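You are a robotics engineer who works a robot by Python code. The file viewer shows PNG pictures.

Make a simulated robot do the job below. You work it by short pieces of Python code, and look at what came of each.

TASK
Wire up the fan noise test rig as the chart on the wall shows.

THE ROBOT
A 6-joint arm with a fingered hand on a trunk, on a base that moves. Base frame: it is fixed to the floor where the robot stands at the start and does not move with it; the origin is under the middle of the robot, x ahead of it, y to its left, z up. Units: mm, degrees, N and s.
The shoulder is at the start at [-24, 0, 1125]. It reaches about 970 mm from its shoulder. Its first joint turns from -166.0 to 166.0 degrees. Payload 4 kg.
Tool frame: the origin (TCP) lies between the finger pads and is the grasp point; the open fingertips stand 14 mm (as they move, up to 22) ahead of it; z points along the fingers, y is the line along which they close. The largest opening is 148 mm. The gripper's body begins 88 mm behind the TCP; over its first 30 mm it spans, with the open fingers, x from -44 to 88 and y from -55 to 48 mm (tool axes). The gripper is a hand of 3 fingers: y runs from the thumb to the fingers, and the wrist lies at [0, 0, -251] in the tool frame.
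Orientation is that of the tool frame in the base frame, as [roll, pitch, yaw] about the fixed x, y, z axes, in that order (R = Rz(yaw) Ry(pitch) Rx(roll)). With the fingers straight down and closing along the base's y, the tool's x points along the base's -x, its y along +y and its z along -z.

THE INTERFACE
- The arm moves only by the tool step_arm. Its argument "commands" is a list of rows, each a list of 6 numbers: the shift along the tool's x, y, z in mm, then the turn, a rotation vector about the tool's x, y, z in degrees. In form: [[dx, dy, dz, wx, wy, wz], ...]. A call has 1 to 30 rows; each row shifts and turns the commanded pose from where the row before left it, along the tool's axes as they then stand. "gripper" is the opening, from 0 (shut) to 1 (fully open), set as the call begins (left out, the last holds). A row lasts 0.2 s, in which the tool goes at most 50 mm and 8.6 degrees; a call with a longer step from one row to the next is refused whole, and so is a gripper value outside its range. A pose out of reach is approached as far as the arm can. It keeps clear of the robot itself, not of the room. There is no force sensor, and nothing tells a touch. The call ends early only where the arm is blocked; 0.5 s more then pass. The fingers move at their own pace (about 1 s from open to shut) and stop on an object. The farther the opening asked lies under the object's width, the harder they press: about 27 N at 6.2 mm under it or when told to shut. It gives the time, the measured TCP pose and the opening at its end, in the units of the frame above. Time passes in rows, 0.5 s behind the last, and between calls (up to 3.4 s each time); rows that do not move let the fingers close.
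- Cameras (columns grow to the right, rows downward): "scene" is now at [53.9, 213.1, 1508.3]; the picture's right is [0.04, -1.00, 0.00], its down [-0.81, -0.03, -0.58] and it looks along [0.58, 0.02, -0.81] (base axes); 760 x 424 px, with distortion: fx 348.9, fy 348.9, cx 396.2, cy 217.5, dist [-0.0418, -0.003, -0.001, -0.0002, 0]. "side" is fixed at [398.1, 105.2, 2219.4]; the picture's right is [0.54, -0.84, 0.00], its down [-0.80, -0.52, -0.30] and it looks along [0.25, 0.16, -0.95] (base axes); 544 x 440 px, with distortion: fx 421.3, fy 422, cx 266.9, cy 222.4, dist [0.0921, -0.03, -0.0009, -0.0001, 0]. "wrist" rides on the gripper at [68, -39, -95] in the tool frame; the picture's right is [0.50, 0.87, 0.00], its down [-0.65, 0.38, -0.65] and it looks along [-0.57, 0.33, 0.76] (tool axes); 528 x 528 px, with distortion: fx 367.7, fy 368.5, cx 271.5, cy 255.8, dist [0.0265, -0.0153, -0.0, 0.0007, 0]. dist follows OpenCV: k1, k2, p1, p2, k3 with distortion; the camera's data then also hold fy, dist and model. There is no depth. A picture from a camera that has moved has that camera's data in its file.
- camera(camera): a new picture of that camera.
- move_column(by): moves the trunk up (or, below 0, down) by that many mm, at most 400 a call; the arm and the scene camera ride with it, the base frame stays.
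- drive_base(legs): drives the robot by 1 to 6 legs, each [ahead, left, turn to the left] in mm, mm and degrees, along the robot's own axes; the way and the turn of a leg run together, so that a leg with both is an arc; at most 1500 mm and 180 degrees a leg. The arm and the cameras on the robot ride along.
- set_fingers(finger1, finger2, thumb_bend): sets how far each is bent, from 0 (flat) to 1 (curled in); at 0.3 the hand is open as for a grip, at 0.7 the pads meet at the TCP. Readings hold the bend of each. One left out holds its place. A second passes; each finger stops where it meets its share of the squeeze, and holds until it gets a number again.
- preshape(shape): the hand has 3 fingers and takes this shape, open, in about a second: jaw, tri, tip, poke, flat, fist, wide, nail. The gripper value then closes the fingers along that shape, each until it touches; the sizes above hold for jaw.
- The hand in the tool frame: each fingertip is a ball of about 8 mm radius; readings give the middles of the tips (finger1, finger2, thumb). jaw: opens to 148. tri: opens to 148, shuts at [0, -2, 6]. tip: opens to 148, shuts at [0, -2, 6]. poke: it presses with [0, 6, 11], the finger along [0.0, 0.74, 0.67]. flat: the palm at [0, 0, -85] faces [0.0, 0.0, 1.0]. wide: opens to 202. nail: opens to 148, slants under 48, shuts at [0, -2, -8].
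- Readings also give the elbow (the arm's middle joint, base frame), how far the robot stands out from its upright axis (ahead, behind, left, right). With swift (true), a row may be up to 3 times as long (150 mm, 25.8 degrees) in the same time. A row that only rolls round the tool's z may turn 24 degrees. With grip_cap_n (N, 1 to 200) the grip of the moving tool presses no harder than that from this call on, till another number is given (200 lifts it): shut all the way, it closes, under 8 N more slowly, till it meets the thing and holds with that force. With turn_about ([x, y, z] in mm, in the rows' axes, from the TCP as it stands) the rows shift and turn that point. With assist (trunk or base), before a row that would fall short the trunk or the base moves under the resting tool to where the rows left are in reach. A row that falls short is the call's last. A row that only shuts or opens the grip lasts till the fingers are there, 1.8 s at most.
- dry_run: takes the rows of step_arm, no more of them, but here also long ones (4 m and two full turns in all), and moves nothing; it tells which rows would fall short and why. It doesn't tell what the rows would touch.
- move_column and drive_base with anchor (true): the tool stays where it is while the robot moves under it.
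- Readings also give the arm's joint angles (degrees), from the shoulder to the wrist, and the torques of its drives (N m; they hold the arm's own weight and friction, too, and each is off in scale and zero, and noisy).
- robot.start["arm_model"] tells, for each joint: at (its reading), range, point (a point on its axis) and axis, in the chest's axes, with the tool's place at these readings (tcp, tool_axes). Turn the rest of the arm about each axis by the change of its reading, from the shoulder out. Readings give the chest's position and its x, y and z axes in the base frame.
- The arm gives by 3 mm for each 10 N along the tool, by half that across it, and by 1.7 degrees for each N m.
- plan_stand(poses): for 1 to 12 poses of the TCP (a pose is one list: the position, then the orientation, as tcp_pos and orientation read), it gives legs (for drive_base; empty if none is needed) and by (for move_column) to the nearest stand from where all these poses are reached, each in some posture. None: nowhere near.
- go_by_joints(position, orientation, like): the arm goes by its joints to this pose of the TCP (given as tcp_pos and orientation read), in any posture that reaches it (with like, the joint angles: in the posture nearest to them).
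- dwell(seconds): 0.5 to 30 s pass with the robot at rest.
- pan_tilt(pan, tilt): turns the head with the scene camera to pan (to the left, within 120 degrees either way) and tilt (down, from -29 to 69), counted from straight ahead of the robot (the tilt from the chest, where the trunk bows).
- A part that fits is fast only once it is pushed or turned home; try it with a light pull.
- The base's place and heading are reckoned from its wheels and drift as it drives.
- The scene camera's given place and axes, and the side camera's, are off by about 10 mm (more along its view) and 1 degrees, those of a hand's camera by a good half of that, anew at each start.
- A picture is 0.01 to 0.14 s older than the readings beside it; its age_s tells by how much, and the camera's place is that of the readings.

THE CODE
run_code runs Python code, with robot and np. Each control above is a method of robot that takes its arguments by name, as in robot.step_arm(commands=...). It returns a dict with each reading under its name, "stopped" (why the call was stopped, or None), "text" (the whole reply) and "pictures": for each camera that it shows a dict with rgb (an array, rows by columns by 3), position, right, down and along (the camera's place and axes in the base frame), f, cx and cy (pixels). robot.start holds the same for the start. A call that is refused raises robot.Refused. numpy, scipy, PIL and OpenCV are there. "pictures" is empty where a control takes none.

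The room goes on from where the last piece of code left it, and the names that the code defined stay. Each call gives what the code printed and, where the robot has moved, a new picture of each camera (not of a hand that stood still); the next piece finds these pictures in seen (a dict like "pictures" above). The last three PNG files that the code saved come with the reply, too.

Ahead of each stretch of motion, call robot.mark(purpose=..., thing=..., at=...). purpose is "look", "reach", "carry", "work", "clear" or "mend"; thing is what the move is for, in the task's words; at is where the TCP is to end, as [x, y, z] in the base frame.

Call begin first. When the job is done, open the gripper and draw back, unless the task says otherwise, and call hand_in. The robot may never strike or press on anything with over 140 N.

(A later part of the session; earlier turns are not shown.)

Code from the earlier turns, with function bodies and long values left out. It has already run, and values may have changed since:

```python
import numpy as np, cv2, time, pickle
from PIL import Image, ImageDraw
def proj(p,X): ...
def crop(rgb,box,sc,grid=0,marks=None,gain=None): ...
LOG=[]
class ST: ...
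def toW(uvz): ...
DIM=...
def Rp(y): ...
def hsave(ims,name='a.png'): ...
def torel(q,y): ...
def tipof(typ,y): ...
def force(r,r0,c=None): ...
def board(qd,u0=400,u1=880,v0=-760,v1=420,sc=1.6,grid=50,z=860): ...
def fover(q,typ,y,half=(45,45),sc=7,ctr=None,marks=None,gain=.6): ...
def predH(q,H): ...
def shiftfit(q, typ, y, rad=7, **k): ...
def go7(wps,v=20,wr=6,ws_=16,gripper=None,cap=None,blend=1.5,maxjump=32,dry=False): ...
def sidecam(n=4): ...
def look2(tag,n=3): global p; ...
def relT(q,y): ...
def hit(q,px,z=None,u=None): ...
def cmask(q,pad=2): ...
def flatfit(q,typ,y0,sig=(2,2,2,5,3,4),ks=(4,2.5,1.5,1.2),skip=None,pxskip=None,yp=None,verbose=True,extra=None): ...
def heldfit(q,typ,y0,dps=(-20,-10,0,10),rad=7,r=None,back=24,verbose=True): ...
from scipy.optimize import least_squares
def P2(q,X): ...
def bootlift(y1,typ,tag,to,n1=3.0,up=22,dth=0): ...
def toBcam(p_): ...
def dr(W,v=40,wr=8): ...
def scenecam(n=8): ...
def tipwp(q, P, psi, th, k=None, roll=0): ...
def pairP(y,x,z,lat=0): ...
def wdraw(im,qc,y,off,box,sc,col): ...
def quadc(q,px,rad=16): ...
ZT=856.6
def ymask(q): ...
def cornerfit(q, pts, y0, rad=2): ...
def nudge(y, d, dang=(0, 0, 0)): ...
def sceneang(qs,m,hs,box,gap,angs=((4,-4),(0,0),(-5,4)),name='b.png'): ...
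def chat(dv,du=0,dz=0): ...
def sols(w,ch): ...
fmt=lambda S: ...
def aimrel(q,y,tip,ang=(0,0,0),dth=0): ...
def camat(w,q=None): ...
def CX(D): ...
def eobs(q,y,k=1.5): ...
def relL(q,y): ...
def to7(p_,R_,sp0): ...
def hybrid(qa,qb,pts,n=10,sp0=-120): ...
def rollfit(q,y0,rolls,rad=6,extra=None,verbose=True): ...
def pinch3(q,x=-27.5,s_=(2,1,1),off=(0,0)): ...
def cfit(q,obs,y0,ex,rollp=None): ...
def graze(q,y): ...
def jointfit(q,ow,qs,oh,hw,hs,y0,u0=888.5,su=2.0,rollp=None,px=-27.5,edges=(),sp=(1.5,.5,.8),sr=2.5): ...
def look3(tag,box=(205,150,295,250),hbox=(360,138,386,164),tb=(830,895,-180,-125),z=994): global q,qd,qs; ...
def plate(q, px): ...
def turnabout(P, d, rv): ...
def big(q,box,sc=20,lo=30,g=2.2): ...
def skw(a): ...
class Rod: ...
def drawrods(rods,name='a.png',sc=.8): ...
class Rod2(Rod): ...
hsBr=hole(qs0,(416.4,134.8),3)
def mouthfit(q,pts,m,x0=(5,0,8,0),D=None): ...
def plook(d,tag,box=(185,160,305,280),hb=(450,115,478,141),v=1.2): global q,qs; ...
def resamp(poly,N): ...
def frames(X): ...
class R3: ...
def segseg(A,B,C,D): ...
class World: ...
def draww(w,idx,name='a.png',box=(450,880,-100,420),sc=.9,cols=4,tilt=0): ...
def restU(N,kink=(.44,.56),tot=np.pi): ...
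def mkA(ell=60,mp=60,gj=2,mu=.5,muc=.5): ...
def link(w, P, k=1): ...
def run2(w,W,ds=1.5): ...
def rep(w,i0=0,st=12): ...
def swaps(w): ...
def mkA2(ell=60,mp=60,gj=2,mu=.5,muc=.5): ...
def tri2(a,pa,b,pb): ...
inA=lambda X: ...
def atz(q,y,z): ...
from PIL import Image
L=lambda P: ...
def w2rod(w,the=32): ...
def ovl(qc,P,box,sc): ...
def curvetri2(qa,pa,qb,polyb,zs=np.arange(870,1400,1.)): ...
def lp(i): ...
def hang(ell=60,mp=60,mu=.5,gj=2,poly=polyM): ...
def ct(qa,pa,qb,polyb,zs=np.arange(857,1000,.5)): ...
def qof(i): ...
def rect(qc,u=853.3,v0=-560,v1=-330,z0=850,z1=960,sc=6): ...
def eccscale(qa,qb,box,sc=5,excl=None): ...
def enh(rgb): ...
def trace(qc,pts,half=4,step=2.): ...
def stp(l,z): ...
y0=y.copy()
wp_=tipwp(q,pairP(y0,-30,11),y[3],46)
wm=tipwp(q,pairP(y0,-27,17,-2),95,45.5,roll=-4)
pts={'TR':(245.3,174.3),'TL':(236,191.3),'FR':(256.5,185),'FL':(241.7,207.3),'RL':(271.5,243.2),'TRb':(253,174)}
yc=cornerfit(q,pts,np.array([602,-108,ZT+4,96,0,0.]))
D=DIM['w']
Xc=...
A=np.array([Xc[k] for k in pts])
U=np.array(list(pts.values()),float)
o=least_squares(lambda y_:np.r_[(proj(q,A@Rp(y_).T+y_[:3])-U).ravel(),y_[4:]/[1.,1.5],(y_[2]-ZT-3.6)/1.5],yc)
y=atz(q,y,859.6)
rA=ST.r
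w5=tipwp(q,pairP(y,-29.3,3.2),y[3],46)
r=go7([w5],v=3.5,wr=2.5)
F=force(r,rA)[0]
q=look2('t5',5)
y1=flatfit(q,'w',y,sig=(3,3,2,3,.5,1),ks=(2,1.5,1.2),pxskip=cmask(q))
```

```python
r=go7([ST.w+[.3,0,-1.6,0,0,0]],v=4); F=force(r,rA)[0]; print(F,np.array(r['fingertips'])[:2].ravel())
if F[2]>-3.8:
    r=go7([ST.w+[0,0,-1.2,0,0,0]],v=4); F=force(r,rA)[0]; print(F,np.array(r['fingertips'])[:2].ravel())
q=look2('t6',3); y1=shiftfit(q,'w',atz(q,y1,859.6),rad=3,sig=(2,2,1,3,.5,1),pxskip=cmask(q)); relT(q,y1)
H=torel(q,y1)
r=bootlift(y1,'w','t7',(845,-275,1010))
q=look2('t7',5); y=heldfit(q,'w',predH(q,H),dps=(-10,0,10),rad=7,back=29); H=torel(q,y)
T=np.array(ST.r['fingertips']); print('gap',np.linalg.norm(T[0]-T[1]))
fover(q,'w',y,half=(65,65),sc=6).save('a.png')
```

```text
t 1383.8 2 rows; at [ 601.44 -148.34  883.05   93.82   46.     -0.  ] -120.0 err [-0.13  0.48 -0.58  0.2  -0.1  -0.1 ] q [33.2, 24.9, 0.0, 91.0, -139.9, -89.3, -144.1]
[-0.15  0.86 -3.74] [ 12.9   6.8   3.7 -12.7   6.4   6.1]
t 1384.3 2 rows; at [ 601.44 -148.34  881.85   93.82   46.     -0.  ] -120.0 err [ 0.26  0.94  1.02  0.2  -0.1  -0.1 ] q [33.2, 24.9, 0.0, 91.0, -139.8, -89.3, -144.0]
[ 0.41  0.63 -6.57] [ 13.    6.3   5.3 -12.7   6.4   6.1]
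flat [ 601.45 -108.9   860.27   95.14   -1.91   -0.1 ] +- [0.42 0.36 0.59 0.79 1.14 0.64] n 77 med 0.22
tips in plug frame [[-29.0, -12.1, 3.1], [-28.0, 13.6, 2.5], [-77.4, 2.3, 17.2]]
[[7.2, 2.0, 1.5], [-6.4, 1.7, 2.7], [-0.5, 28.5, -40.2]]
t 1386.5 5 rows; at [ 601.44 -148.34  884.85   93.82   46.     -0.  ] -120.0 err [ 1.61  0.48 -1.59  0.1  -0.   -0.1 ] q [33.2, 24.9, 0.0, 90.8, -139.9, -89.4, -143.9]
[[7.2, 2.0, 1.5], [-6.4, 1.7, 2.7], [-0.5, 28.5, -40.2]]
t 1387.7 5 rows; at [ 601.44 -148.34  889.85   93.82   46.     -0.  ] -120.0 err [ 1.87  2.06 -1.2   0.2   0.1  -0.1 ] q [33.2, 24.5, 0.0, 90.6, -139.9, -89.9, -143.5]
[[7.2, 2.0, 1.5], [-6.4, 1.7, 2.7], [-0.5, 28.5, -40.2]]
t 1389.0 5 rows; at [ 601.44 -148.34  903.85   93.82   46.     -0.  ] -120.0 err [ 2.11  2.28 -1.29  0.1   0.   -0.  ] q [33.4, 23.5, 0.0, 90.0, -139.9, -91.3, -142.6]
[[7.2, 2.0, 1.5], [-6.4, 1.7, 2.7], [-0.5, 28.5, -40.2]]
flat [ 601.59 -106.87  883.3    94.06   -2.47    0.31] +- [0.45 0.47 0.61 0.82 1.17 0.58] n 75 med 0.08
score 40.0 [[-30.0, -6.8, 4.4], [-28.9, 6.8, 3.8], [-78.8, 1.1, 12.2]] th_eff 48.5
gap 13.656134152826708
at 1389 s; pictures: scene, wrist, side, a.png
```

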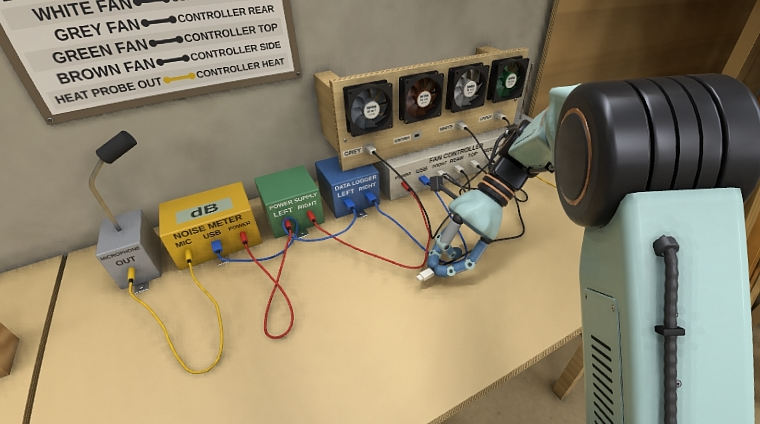

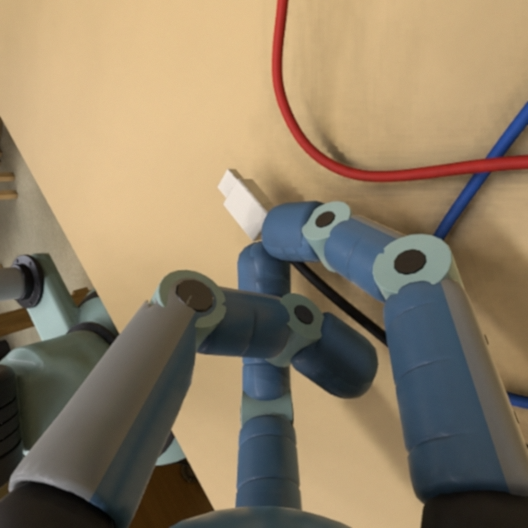

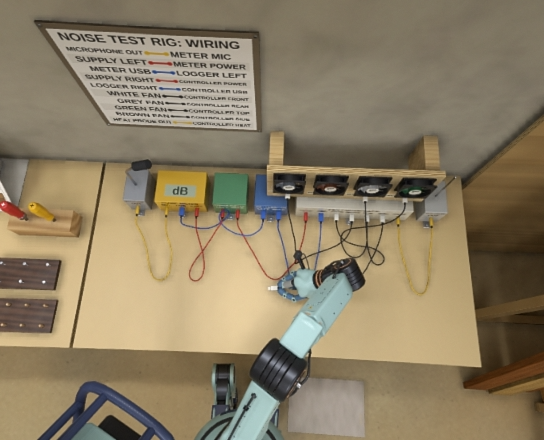

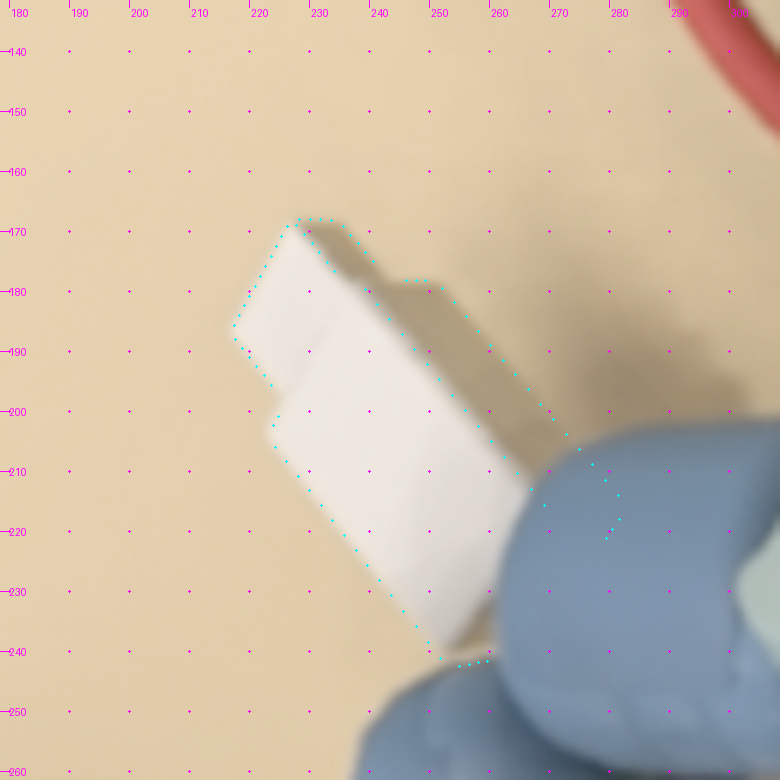

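```python
tg={l['tag']:i for i,l in enumerate(LOG)}
idx=[tg['x10'],tg['c1h'],tg['c2h'],tg['b_c'],tg['d_c'],tg['a3h'],tg['x6'],tg['t7']]
ims=[]
for i in idx:
    im=crop(lp(i),(225,190,325,290),4.4,grid=10,gain=.75); ImageDraw.Draw(im).text((5,420),LOG[i]['tag'],fill='white'); ims.append(np.array(im))
Image.fromarray(np.vstack([np.hstack(ims[:4]),np.hstack(ims[4:])])).save('a.png')
qs=scenecam(12); crop(qs['rgb'],(405,245,465,295),18).save('b.png')
```

```text
at 1389 s; pictures: a.png, b.png
```

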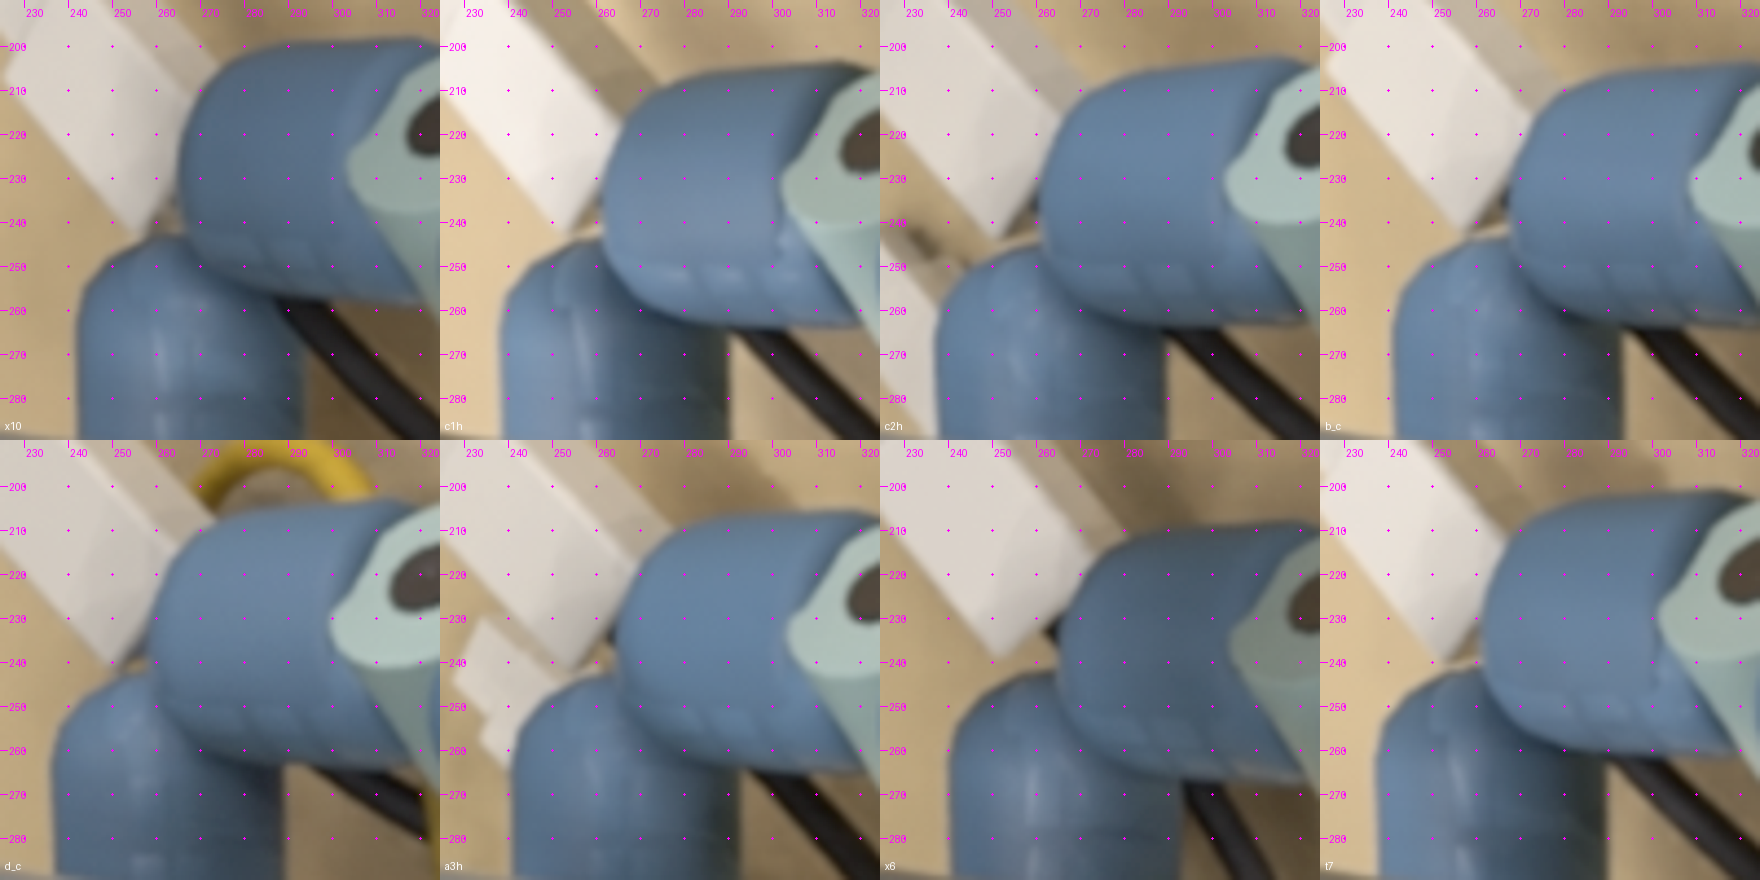

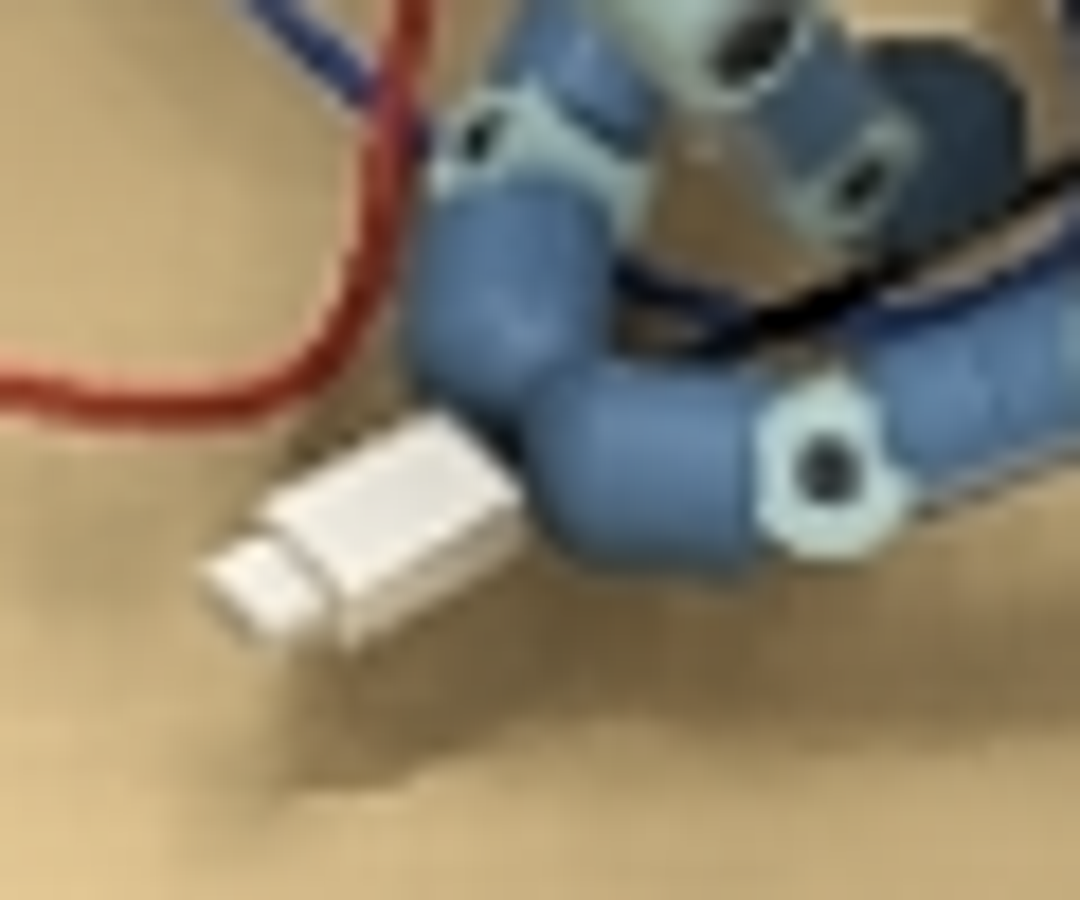

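```python
W=[(612,-152,922,76,46,0),(650,-205,958,42,46,0),(720,-260,995,12,47,0),(775,-274,1010,1,47,0),(808,-275,1012,0,47,0)]
go7(W,v=[10,16,20,18,10],wr=6,dry=True); dr(W,v=20,wr=6)
r=go7(W,v=[10,16,20,18,10],wr=6)
q=look2('u1',6); y=heldfit(q,'w',predH(q,H),dps=(-8,0,8),rad=7,back=29); H=torel(q,y)
qd=sidecam(3); board(qd,480,900,-640,120,2,50,858).save('b.png')
fover(q,'w',y,half=(120,120),sc=4).save('a.png')
```

```text
dry 22 0.0 6.4 [[34, 22, 91, -139, -90, -141], [36, 18, 96, -133, -85, -135], [38, 16, 99, -128, -81, -129], [40, 13, 101, -124, -76, -123], [41, 11, 103, -120, -69, -116], [41, 9, 103, -117, -62, -108], [39, 8, 101, -115, -54, -98], [37, 8, 99, -117, -45, -87], [33, 10, 94, -122, -39, -75], [31, 13, 89, -127, -36, -66], [30, 15, 85, -130, -36, -62]] [  29.   15.    0.   84. -131.  -36.  -61.]
20 [0.  6.9] q1 min 29.0 every row is in reach

t 1393.7 22 rows; at [ 808. -275. 1012.    0.   47.    0.] -120.0 err [ 1.28 -0.11 -1.95  0.02  0.1   0.1 ] q [29.4, 15.5, 0.0, 83.9, -130.5, -35.5, -60.6]
flat [ 850.15 -275.76  995.52    0.1     2.4     0.51] +- [0.51 0.41 0.58 0.83 1.24 0.58] n 77 med 0.08
score 41.8 [[-30.0, -6.7, 4.4], [-29.3, 7.4, 2.9], [-78.1, 1.1, 15.3]] th_eff 44.6
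at 1394 s; pictures: scene, wrist, side, b.png, a.png
```

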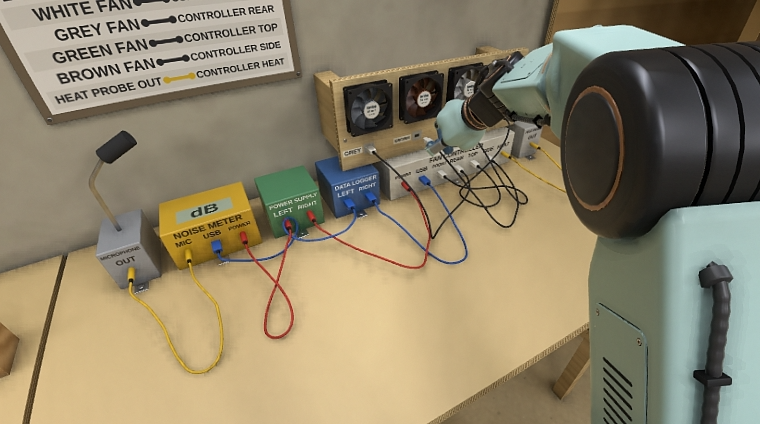

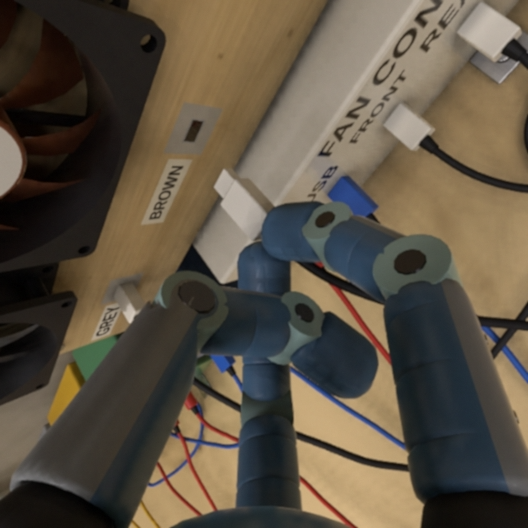

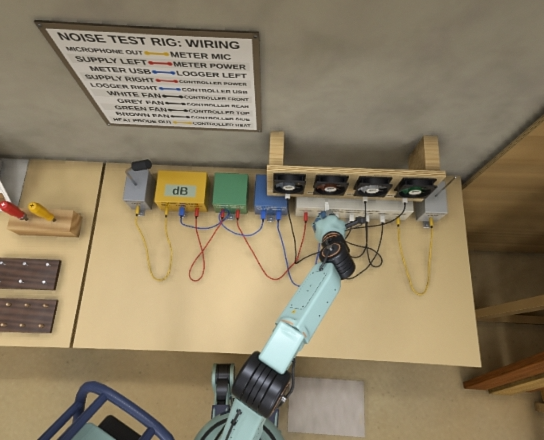

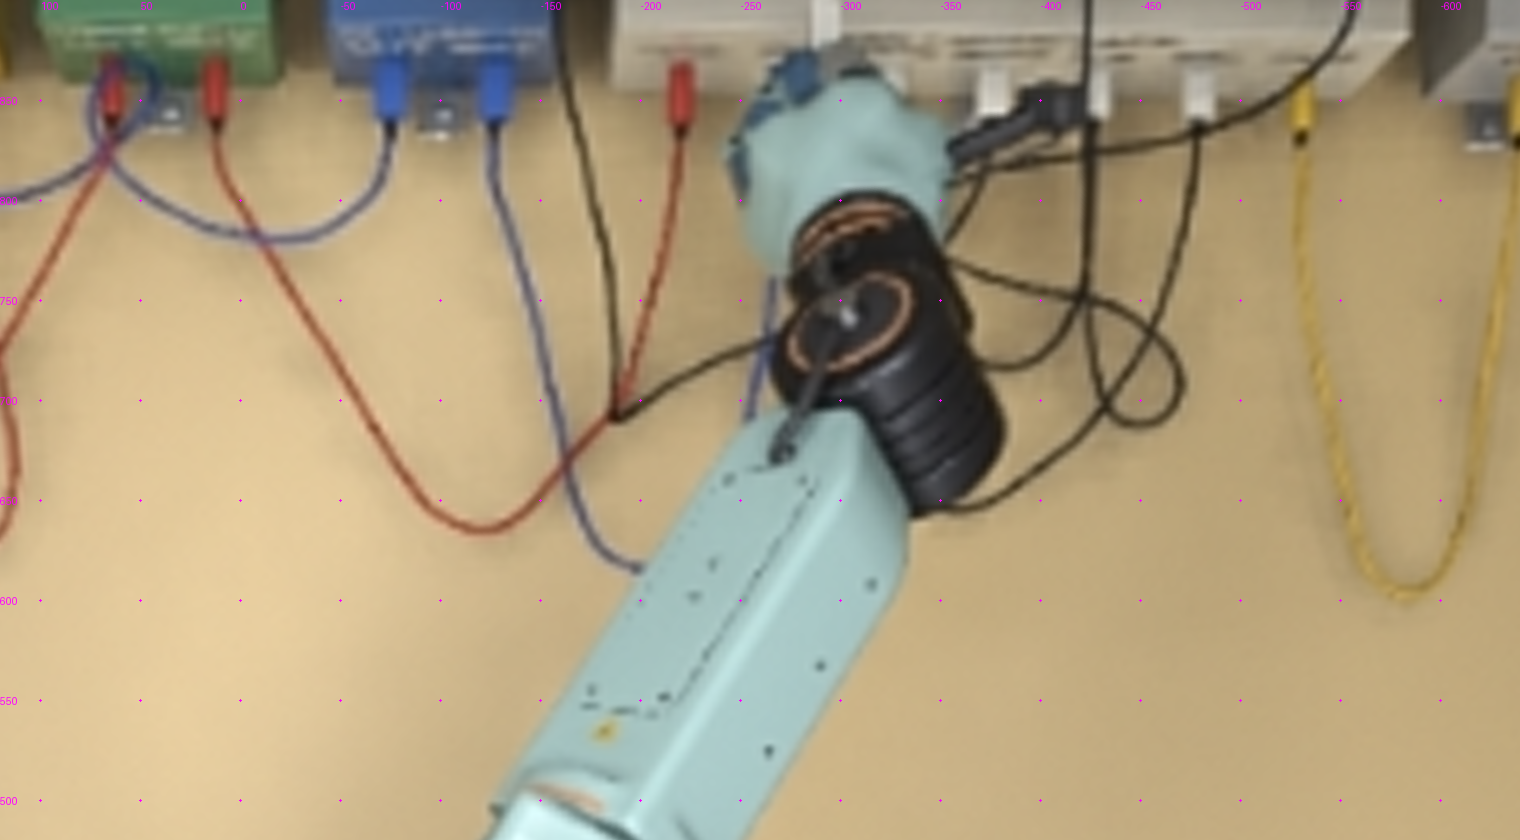

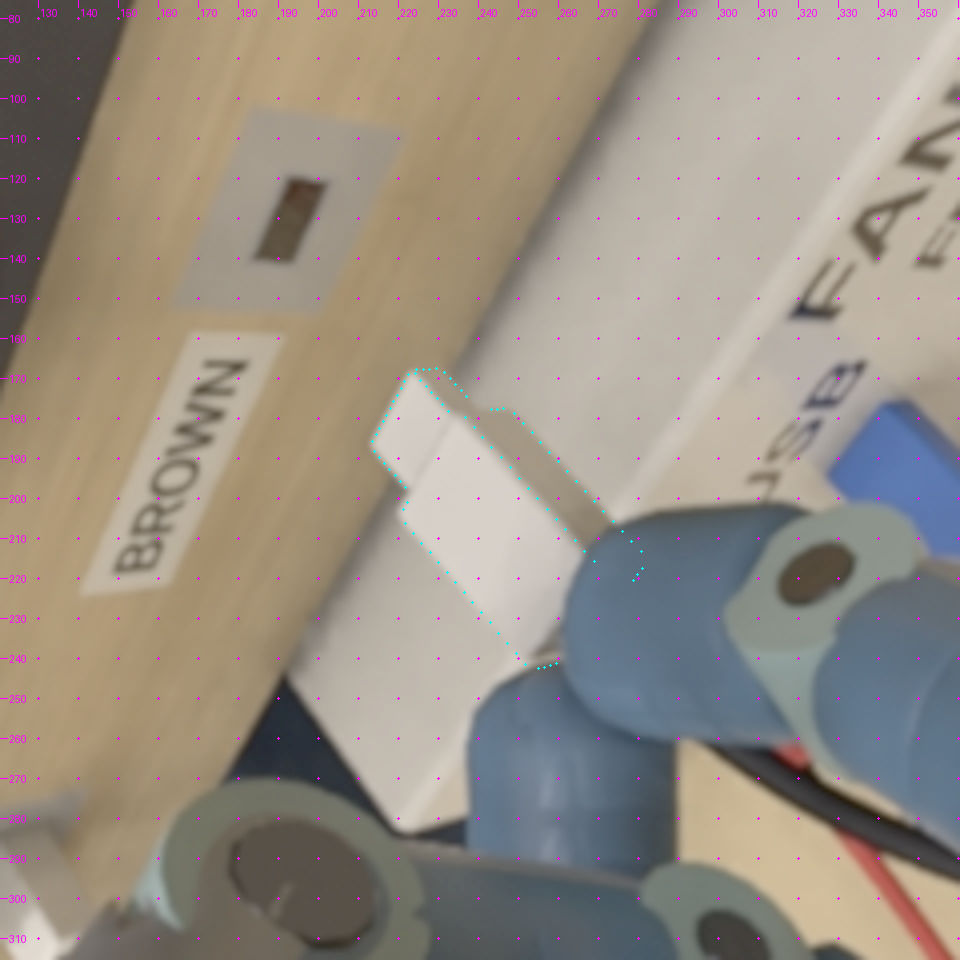

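```python
h,n_=quadc(q,(193,130.7),14); s=hit(q,h,u=885.9); print(h,n_,s)
w=aimrel(q,y,s+[-8,0,.3],(0,.5,0)); print(w)
r=go7([w],v=5,wr=2)
q=look2('u2',8); y=heldfit(q,'w',predH(q,H),dps=(-4,0,4),rad=5,back=29); H=torel(q,y)
pxs=P2(q,s); print(pxs)
qs=scenecam(14); qsb=toBcam(qs)
hsave([fover(q,'w',y,half=(60,60),sc=7,ctr=(228,180)),crop(qs['rgb'],(404,122,440,152),28,grid=5)],'a.png')
```

```text
[193.2  130.66] 216 [ 885.9  -278.55  993.8 ]
[ 827.89 -277.56 1011.84   -0.11   45.1    -0.52]
t 1395.4 6 rows; at [ 827.89 -277.56 1011.84   -0.11   45.1    -0.52] -120.0 err [ 2.18  0.73 -2.09  0.13 -0.1   0.02] q [27.9, 19.1, 0.0, 76.9, -138.2, -37.7, -52.8]
flat [ 869.51 -278.47  993.58   -0.13    0.08   -0.03] +- [0.5  0.42 0.61 0.84 1.28 0.61] n 76 med 0.06
score 36.4 [[-29.3, -6.6, 3.7], [-28.7, 7.5, 2.3], [-77.5, 1.1, 14.5]] th_eff 45.0
[210.45 164.33]
at 1395 s; pictures: scene, wrist, side, a.png
```

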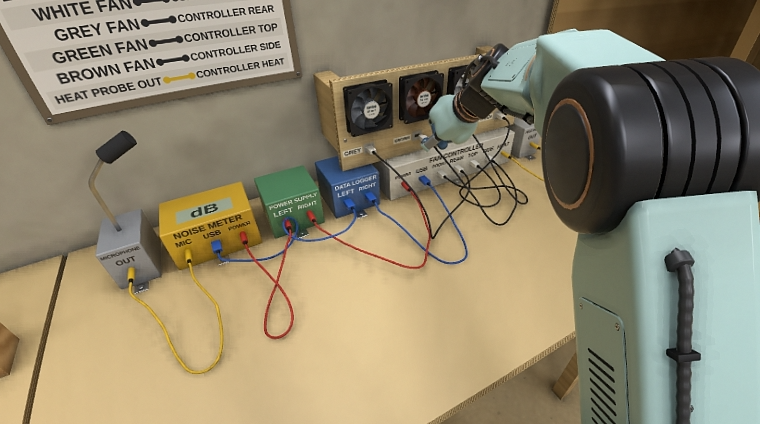

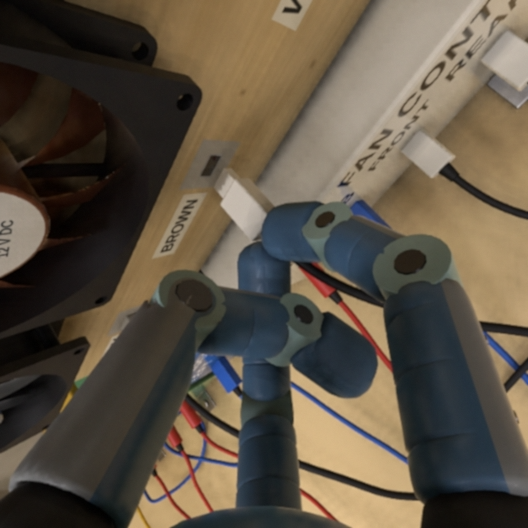

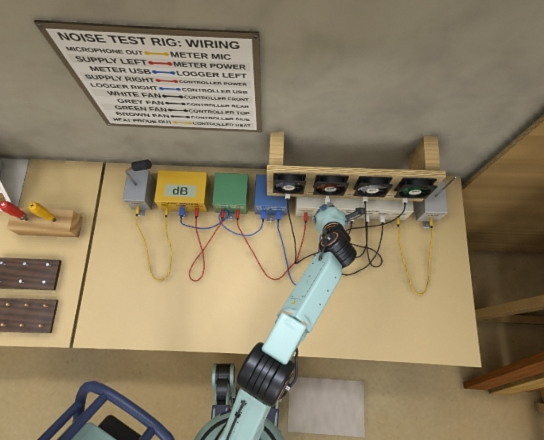

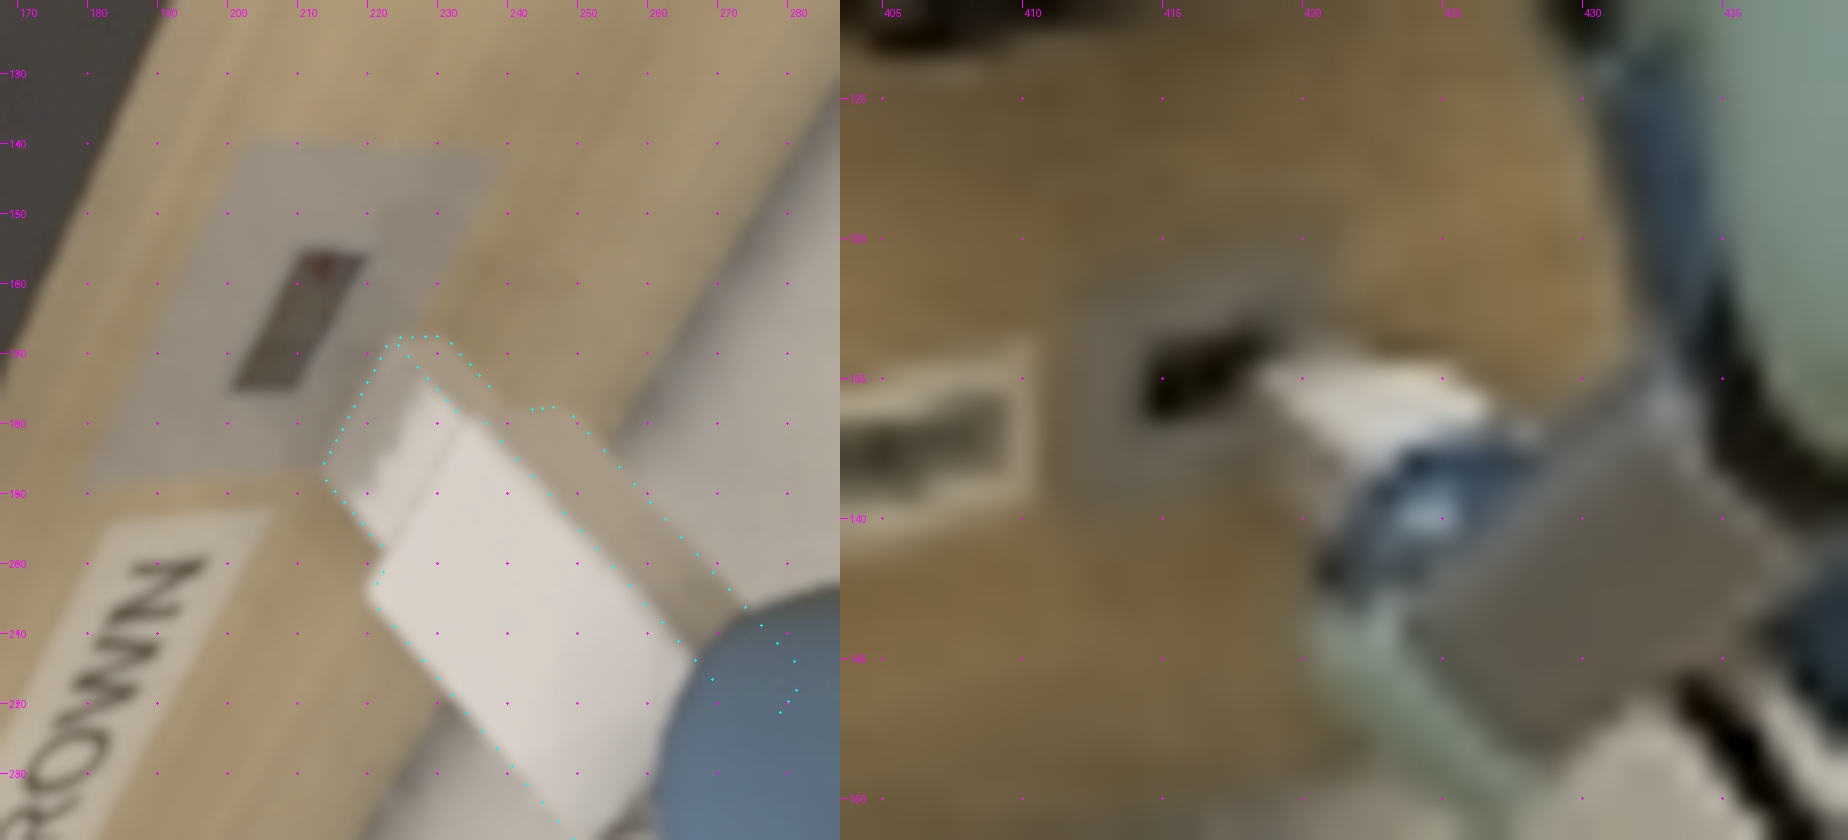

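```python
h2=np.array([210.3,165.4]); h2c,_=quadc(q,h2,12); print(h2c)
bx=(408,126,434,146); sc=32; ims=[]
for u_ in (884,885.9,887.8):
    s_=hit(q,h2,u=u_); im=wdraw(crop(enh(qs['rgb']),bx,sc,gain=1.0),qsb,y,np.array(hsBr)-P2(qsb,s_),bx,sc,(255,0,0))
    d=ImageDraw.Draw(im); off=np.array(hsBr)-P2(qsb,s_); C=[(P2(qsb,s_+[0,a*5.7,b*2.9])+off-bx[:2]+.5)*sc for a,b in [(1,1),(-1,1),(-1,-1),(1,-1),(1,1)]]; d.line([tuple(c) for c in C],fill=(0,255,255))
    ims.append(np.array(im)); print(u_,s_-tipof('w',y))
ims.append(np.array(crop(enh(qs['rgb']),bx,sc,gain=1.0)))
Image.fromarray(np.vstack([np.hstack(ims[:2]),np.hstack(ims[2:])])).save('a.png')
# the grey plate's size, here and at WHITE just before it went in
ra=rect(q,u=885.9,v0=-300,v1=-256,z0=975,z1=1012,sc=16); qw=qof(tg['wf9']); sw=hit(qw,(203,166),u=885.9); print(sw)
rb=rect(qw,u=885.9,v0=sw[1]-22,v1=sw[1]+22,z0=sw[2]-18.5,z1=sw[2]+18.5,sc=16)
Image.fromarray(np.hstack([ra[:590,:700],rb[:590,:700]])).save('b.png')
```

```text
[210.3  165.46]
884 [ 6.12 -1.09  2.34]
885.9 [ 8.02  0.5  -0.02]
887.8 [ 9.92  2.09 -2.38]
[ 885.9  -396.46  991.98]
at 1395 s; pictures: a.png, b.png
```

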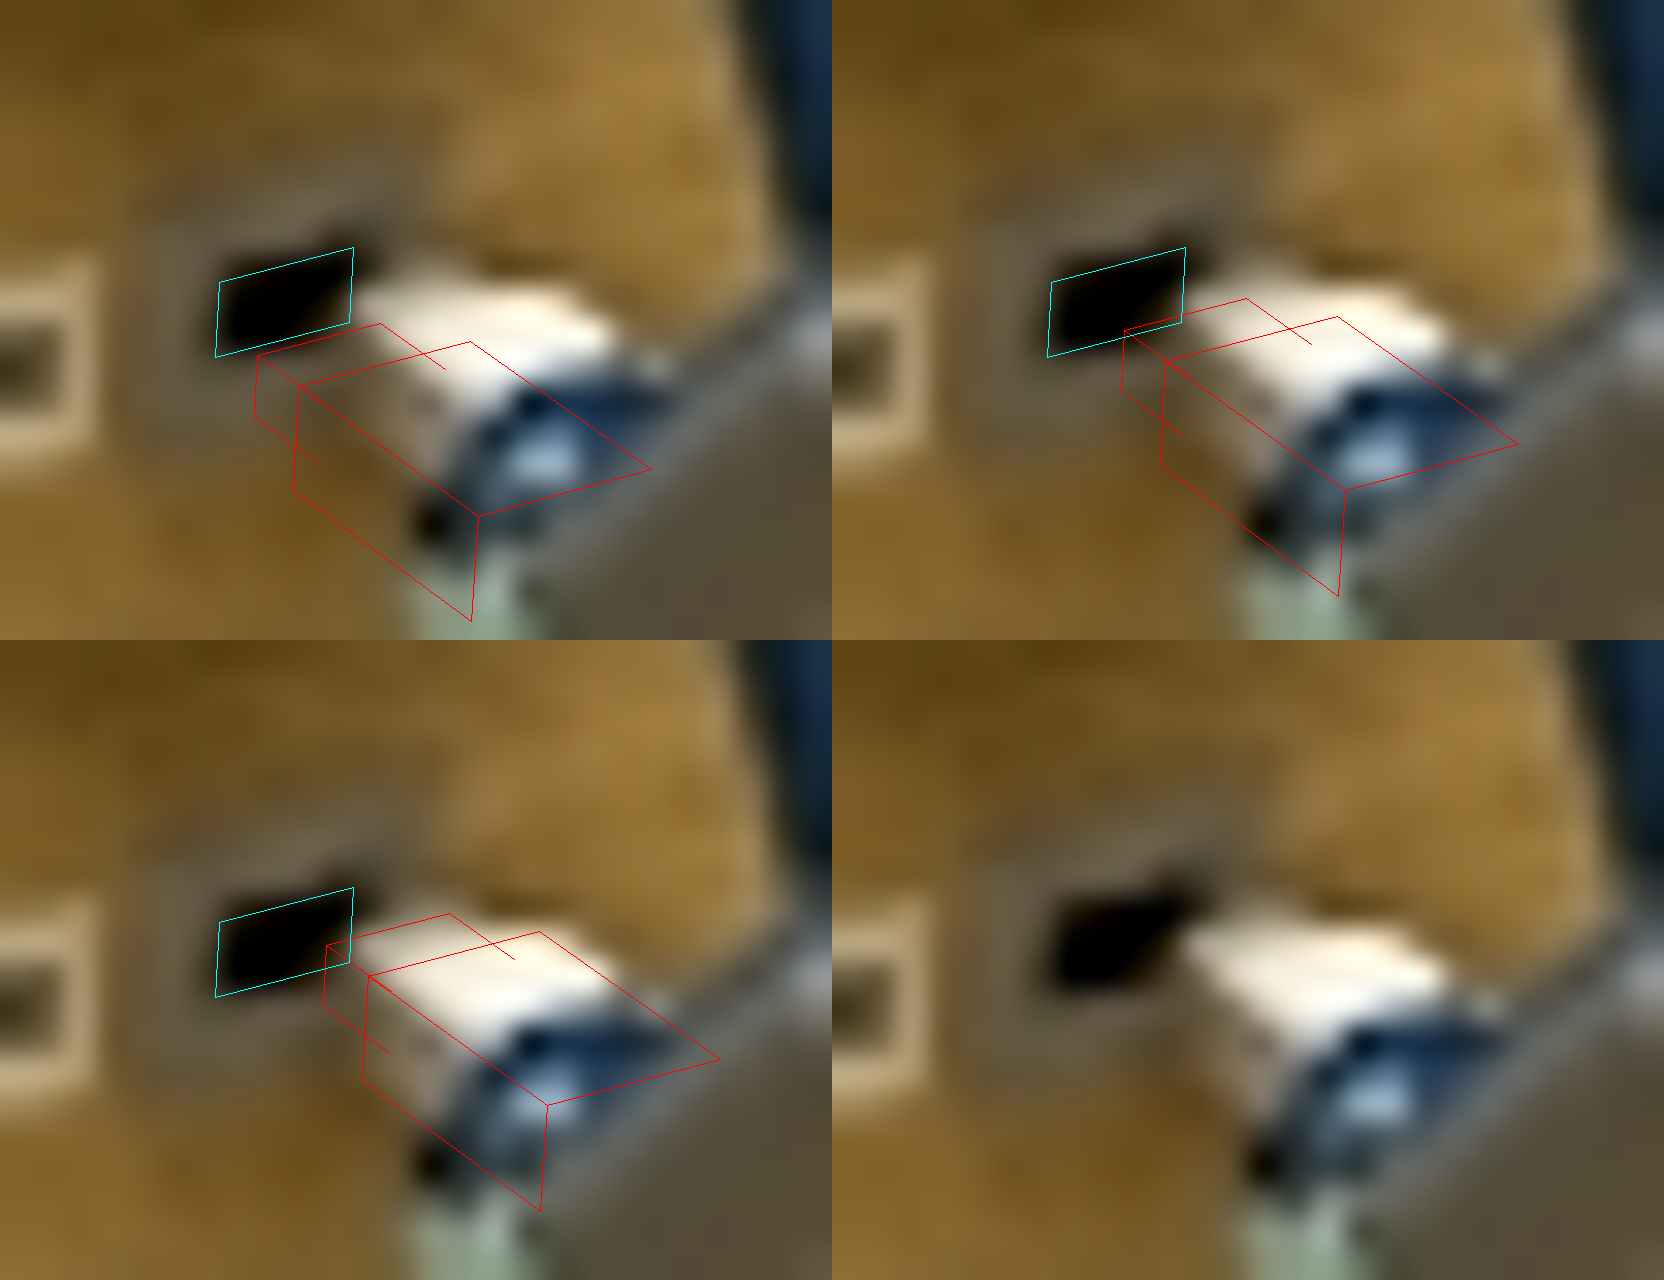

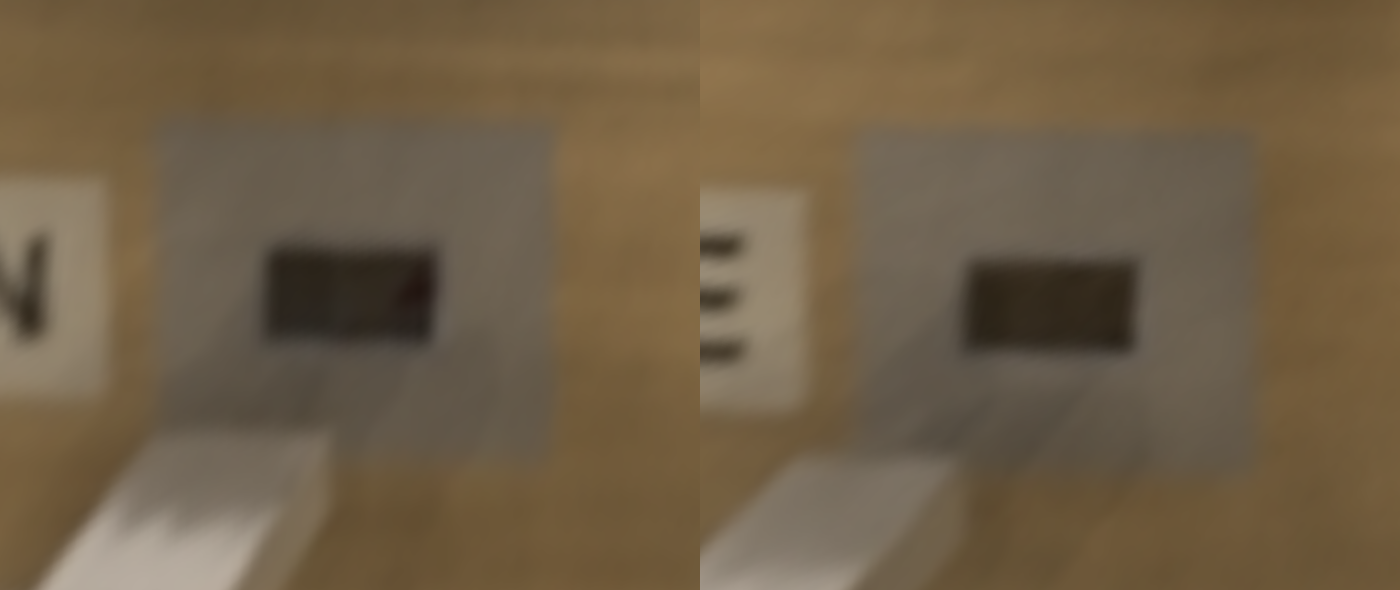

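```python
s=hit(q,h2,u=888.3); d=s+[-3.0,0,.1]-tipof('w',y); print(d)
w=nudge(y,d,(0,.6,0)); print(w)
r=go7([w],v=2.5,wr=1.5,blend=.5); rB=r
q=look2('u3',8); y=heldfit(q,'w',predH(q,H),dps=(0,),rad=4,back=29); H=torel(q,y)
qs=scenecam(16); qsb=toBcam(qs); print(P2(q,s))
hsave([fover(q,'w',y,half=(45,45),sc=9,ctr=(226,182)),crop(enh(qs['rgb']),bx,sc,gain=1.0)],'a.png')
```

```text
[ 7.42  2.51 -2.9 ]
[ 835.14 -275.06 1008.44   -0.11   45.7    -0.52]
t 1396.8 5 rows; at [ 835.14 -275.06 1008.44   -0.11   45.7    -0.52] -120.0 err [ 1.2   0.26 -1.45  0.03 -0.    0.22] q [27.3, 19.8, 0.0, 76.4, -137.5, -36.8, -53.0]
flat [ 877.08 -275.28  992.91   -1.69    3.12   -0.26] +- [0.46 0.39 0.57 0.82 1.21 0.61] n 76 med 0.12
score 35.4 [[-28.3, -6.6, 3.7], [-28.2, 7.5, 2.4], [-76.3, -0.3, 16.5]] th_eff 42.6
[222.81 171.09]
at 1397 s; pictures: scene, wrist, side, a.png
```

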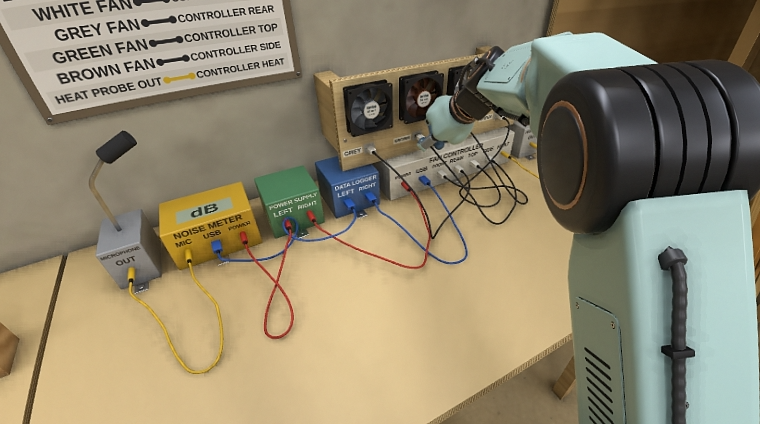

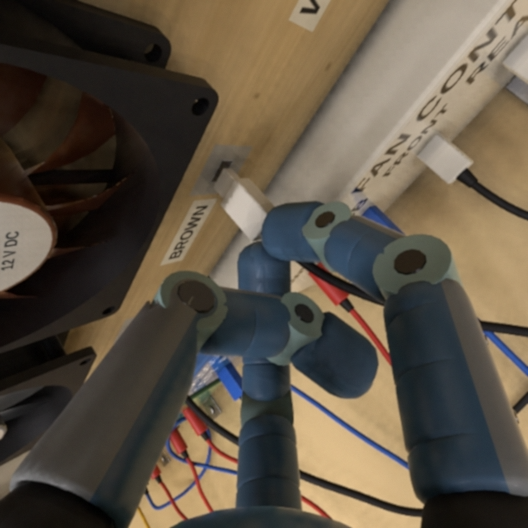

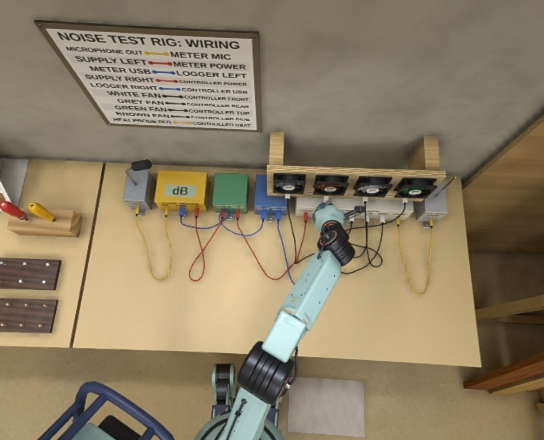

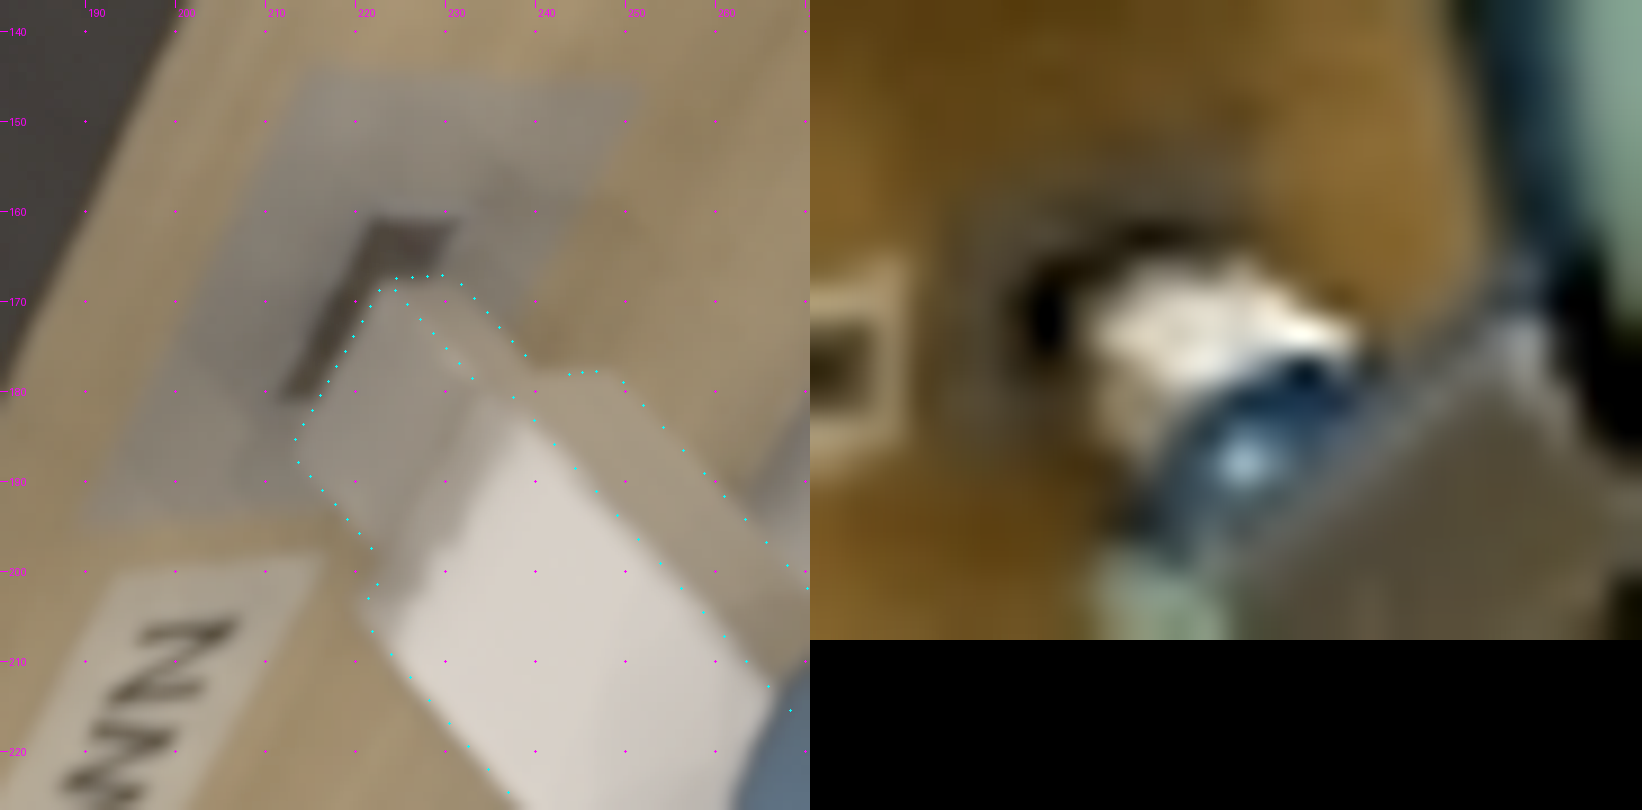

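```python
tg={l['tag']:i for i,l in enumerate(LOG)}
qu2=qof(tg['u2']); H=torel(qu2,np.array([869.51,-278.47,993.58,-0.13,0.08,-0.03])); y=predH(q,H); print(y)
h3=np.array([221.6,171.2]); ims=[]
for u_ in (886.8,888.0,889.2):
    s_=hit(q,h3,u=u_); im=wdraw(crop(enh(qs['rgb']),bx,sc,gain=1.0),qsb,y,np.array(hsBr)-P2(qsb,s_),bx,sc,(255,0,0))
    d=ImageDraw.Draw(im); off=np.array(hsBr)-P2(qsb,s_); C=[(P2(qsb,s_+[0,a*5.7,b*2.9])+off-bx[:2]+.5)*sc for a,b in [(1,1),(-1,1),(-1,-1),(1,-1),(1,1)]]; d.line([tuple(c) for c in C],fill=(0,255,255))
    ims.append(np.array(im)); print(u_,s_-tipof('w',y))
ims.append(np.array(crop(qs['rgb'],bx,sc,gain=1.0)))
Image.fromarray(np.vstack([np.hstack(ims[:2]),np.hstack(ims[2:])])).save('a.png')
```

```text
[ 877.81 -274.57  991.9    -0.22    0.83    0.19]
886.8 [ 0.63 -2.63  1.19]
888.0 [ 1.83 -1.59 -0.37]
889.2 [ 3.03 -0.56 -1.93]
at 1397 s; pictures: a.png
```

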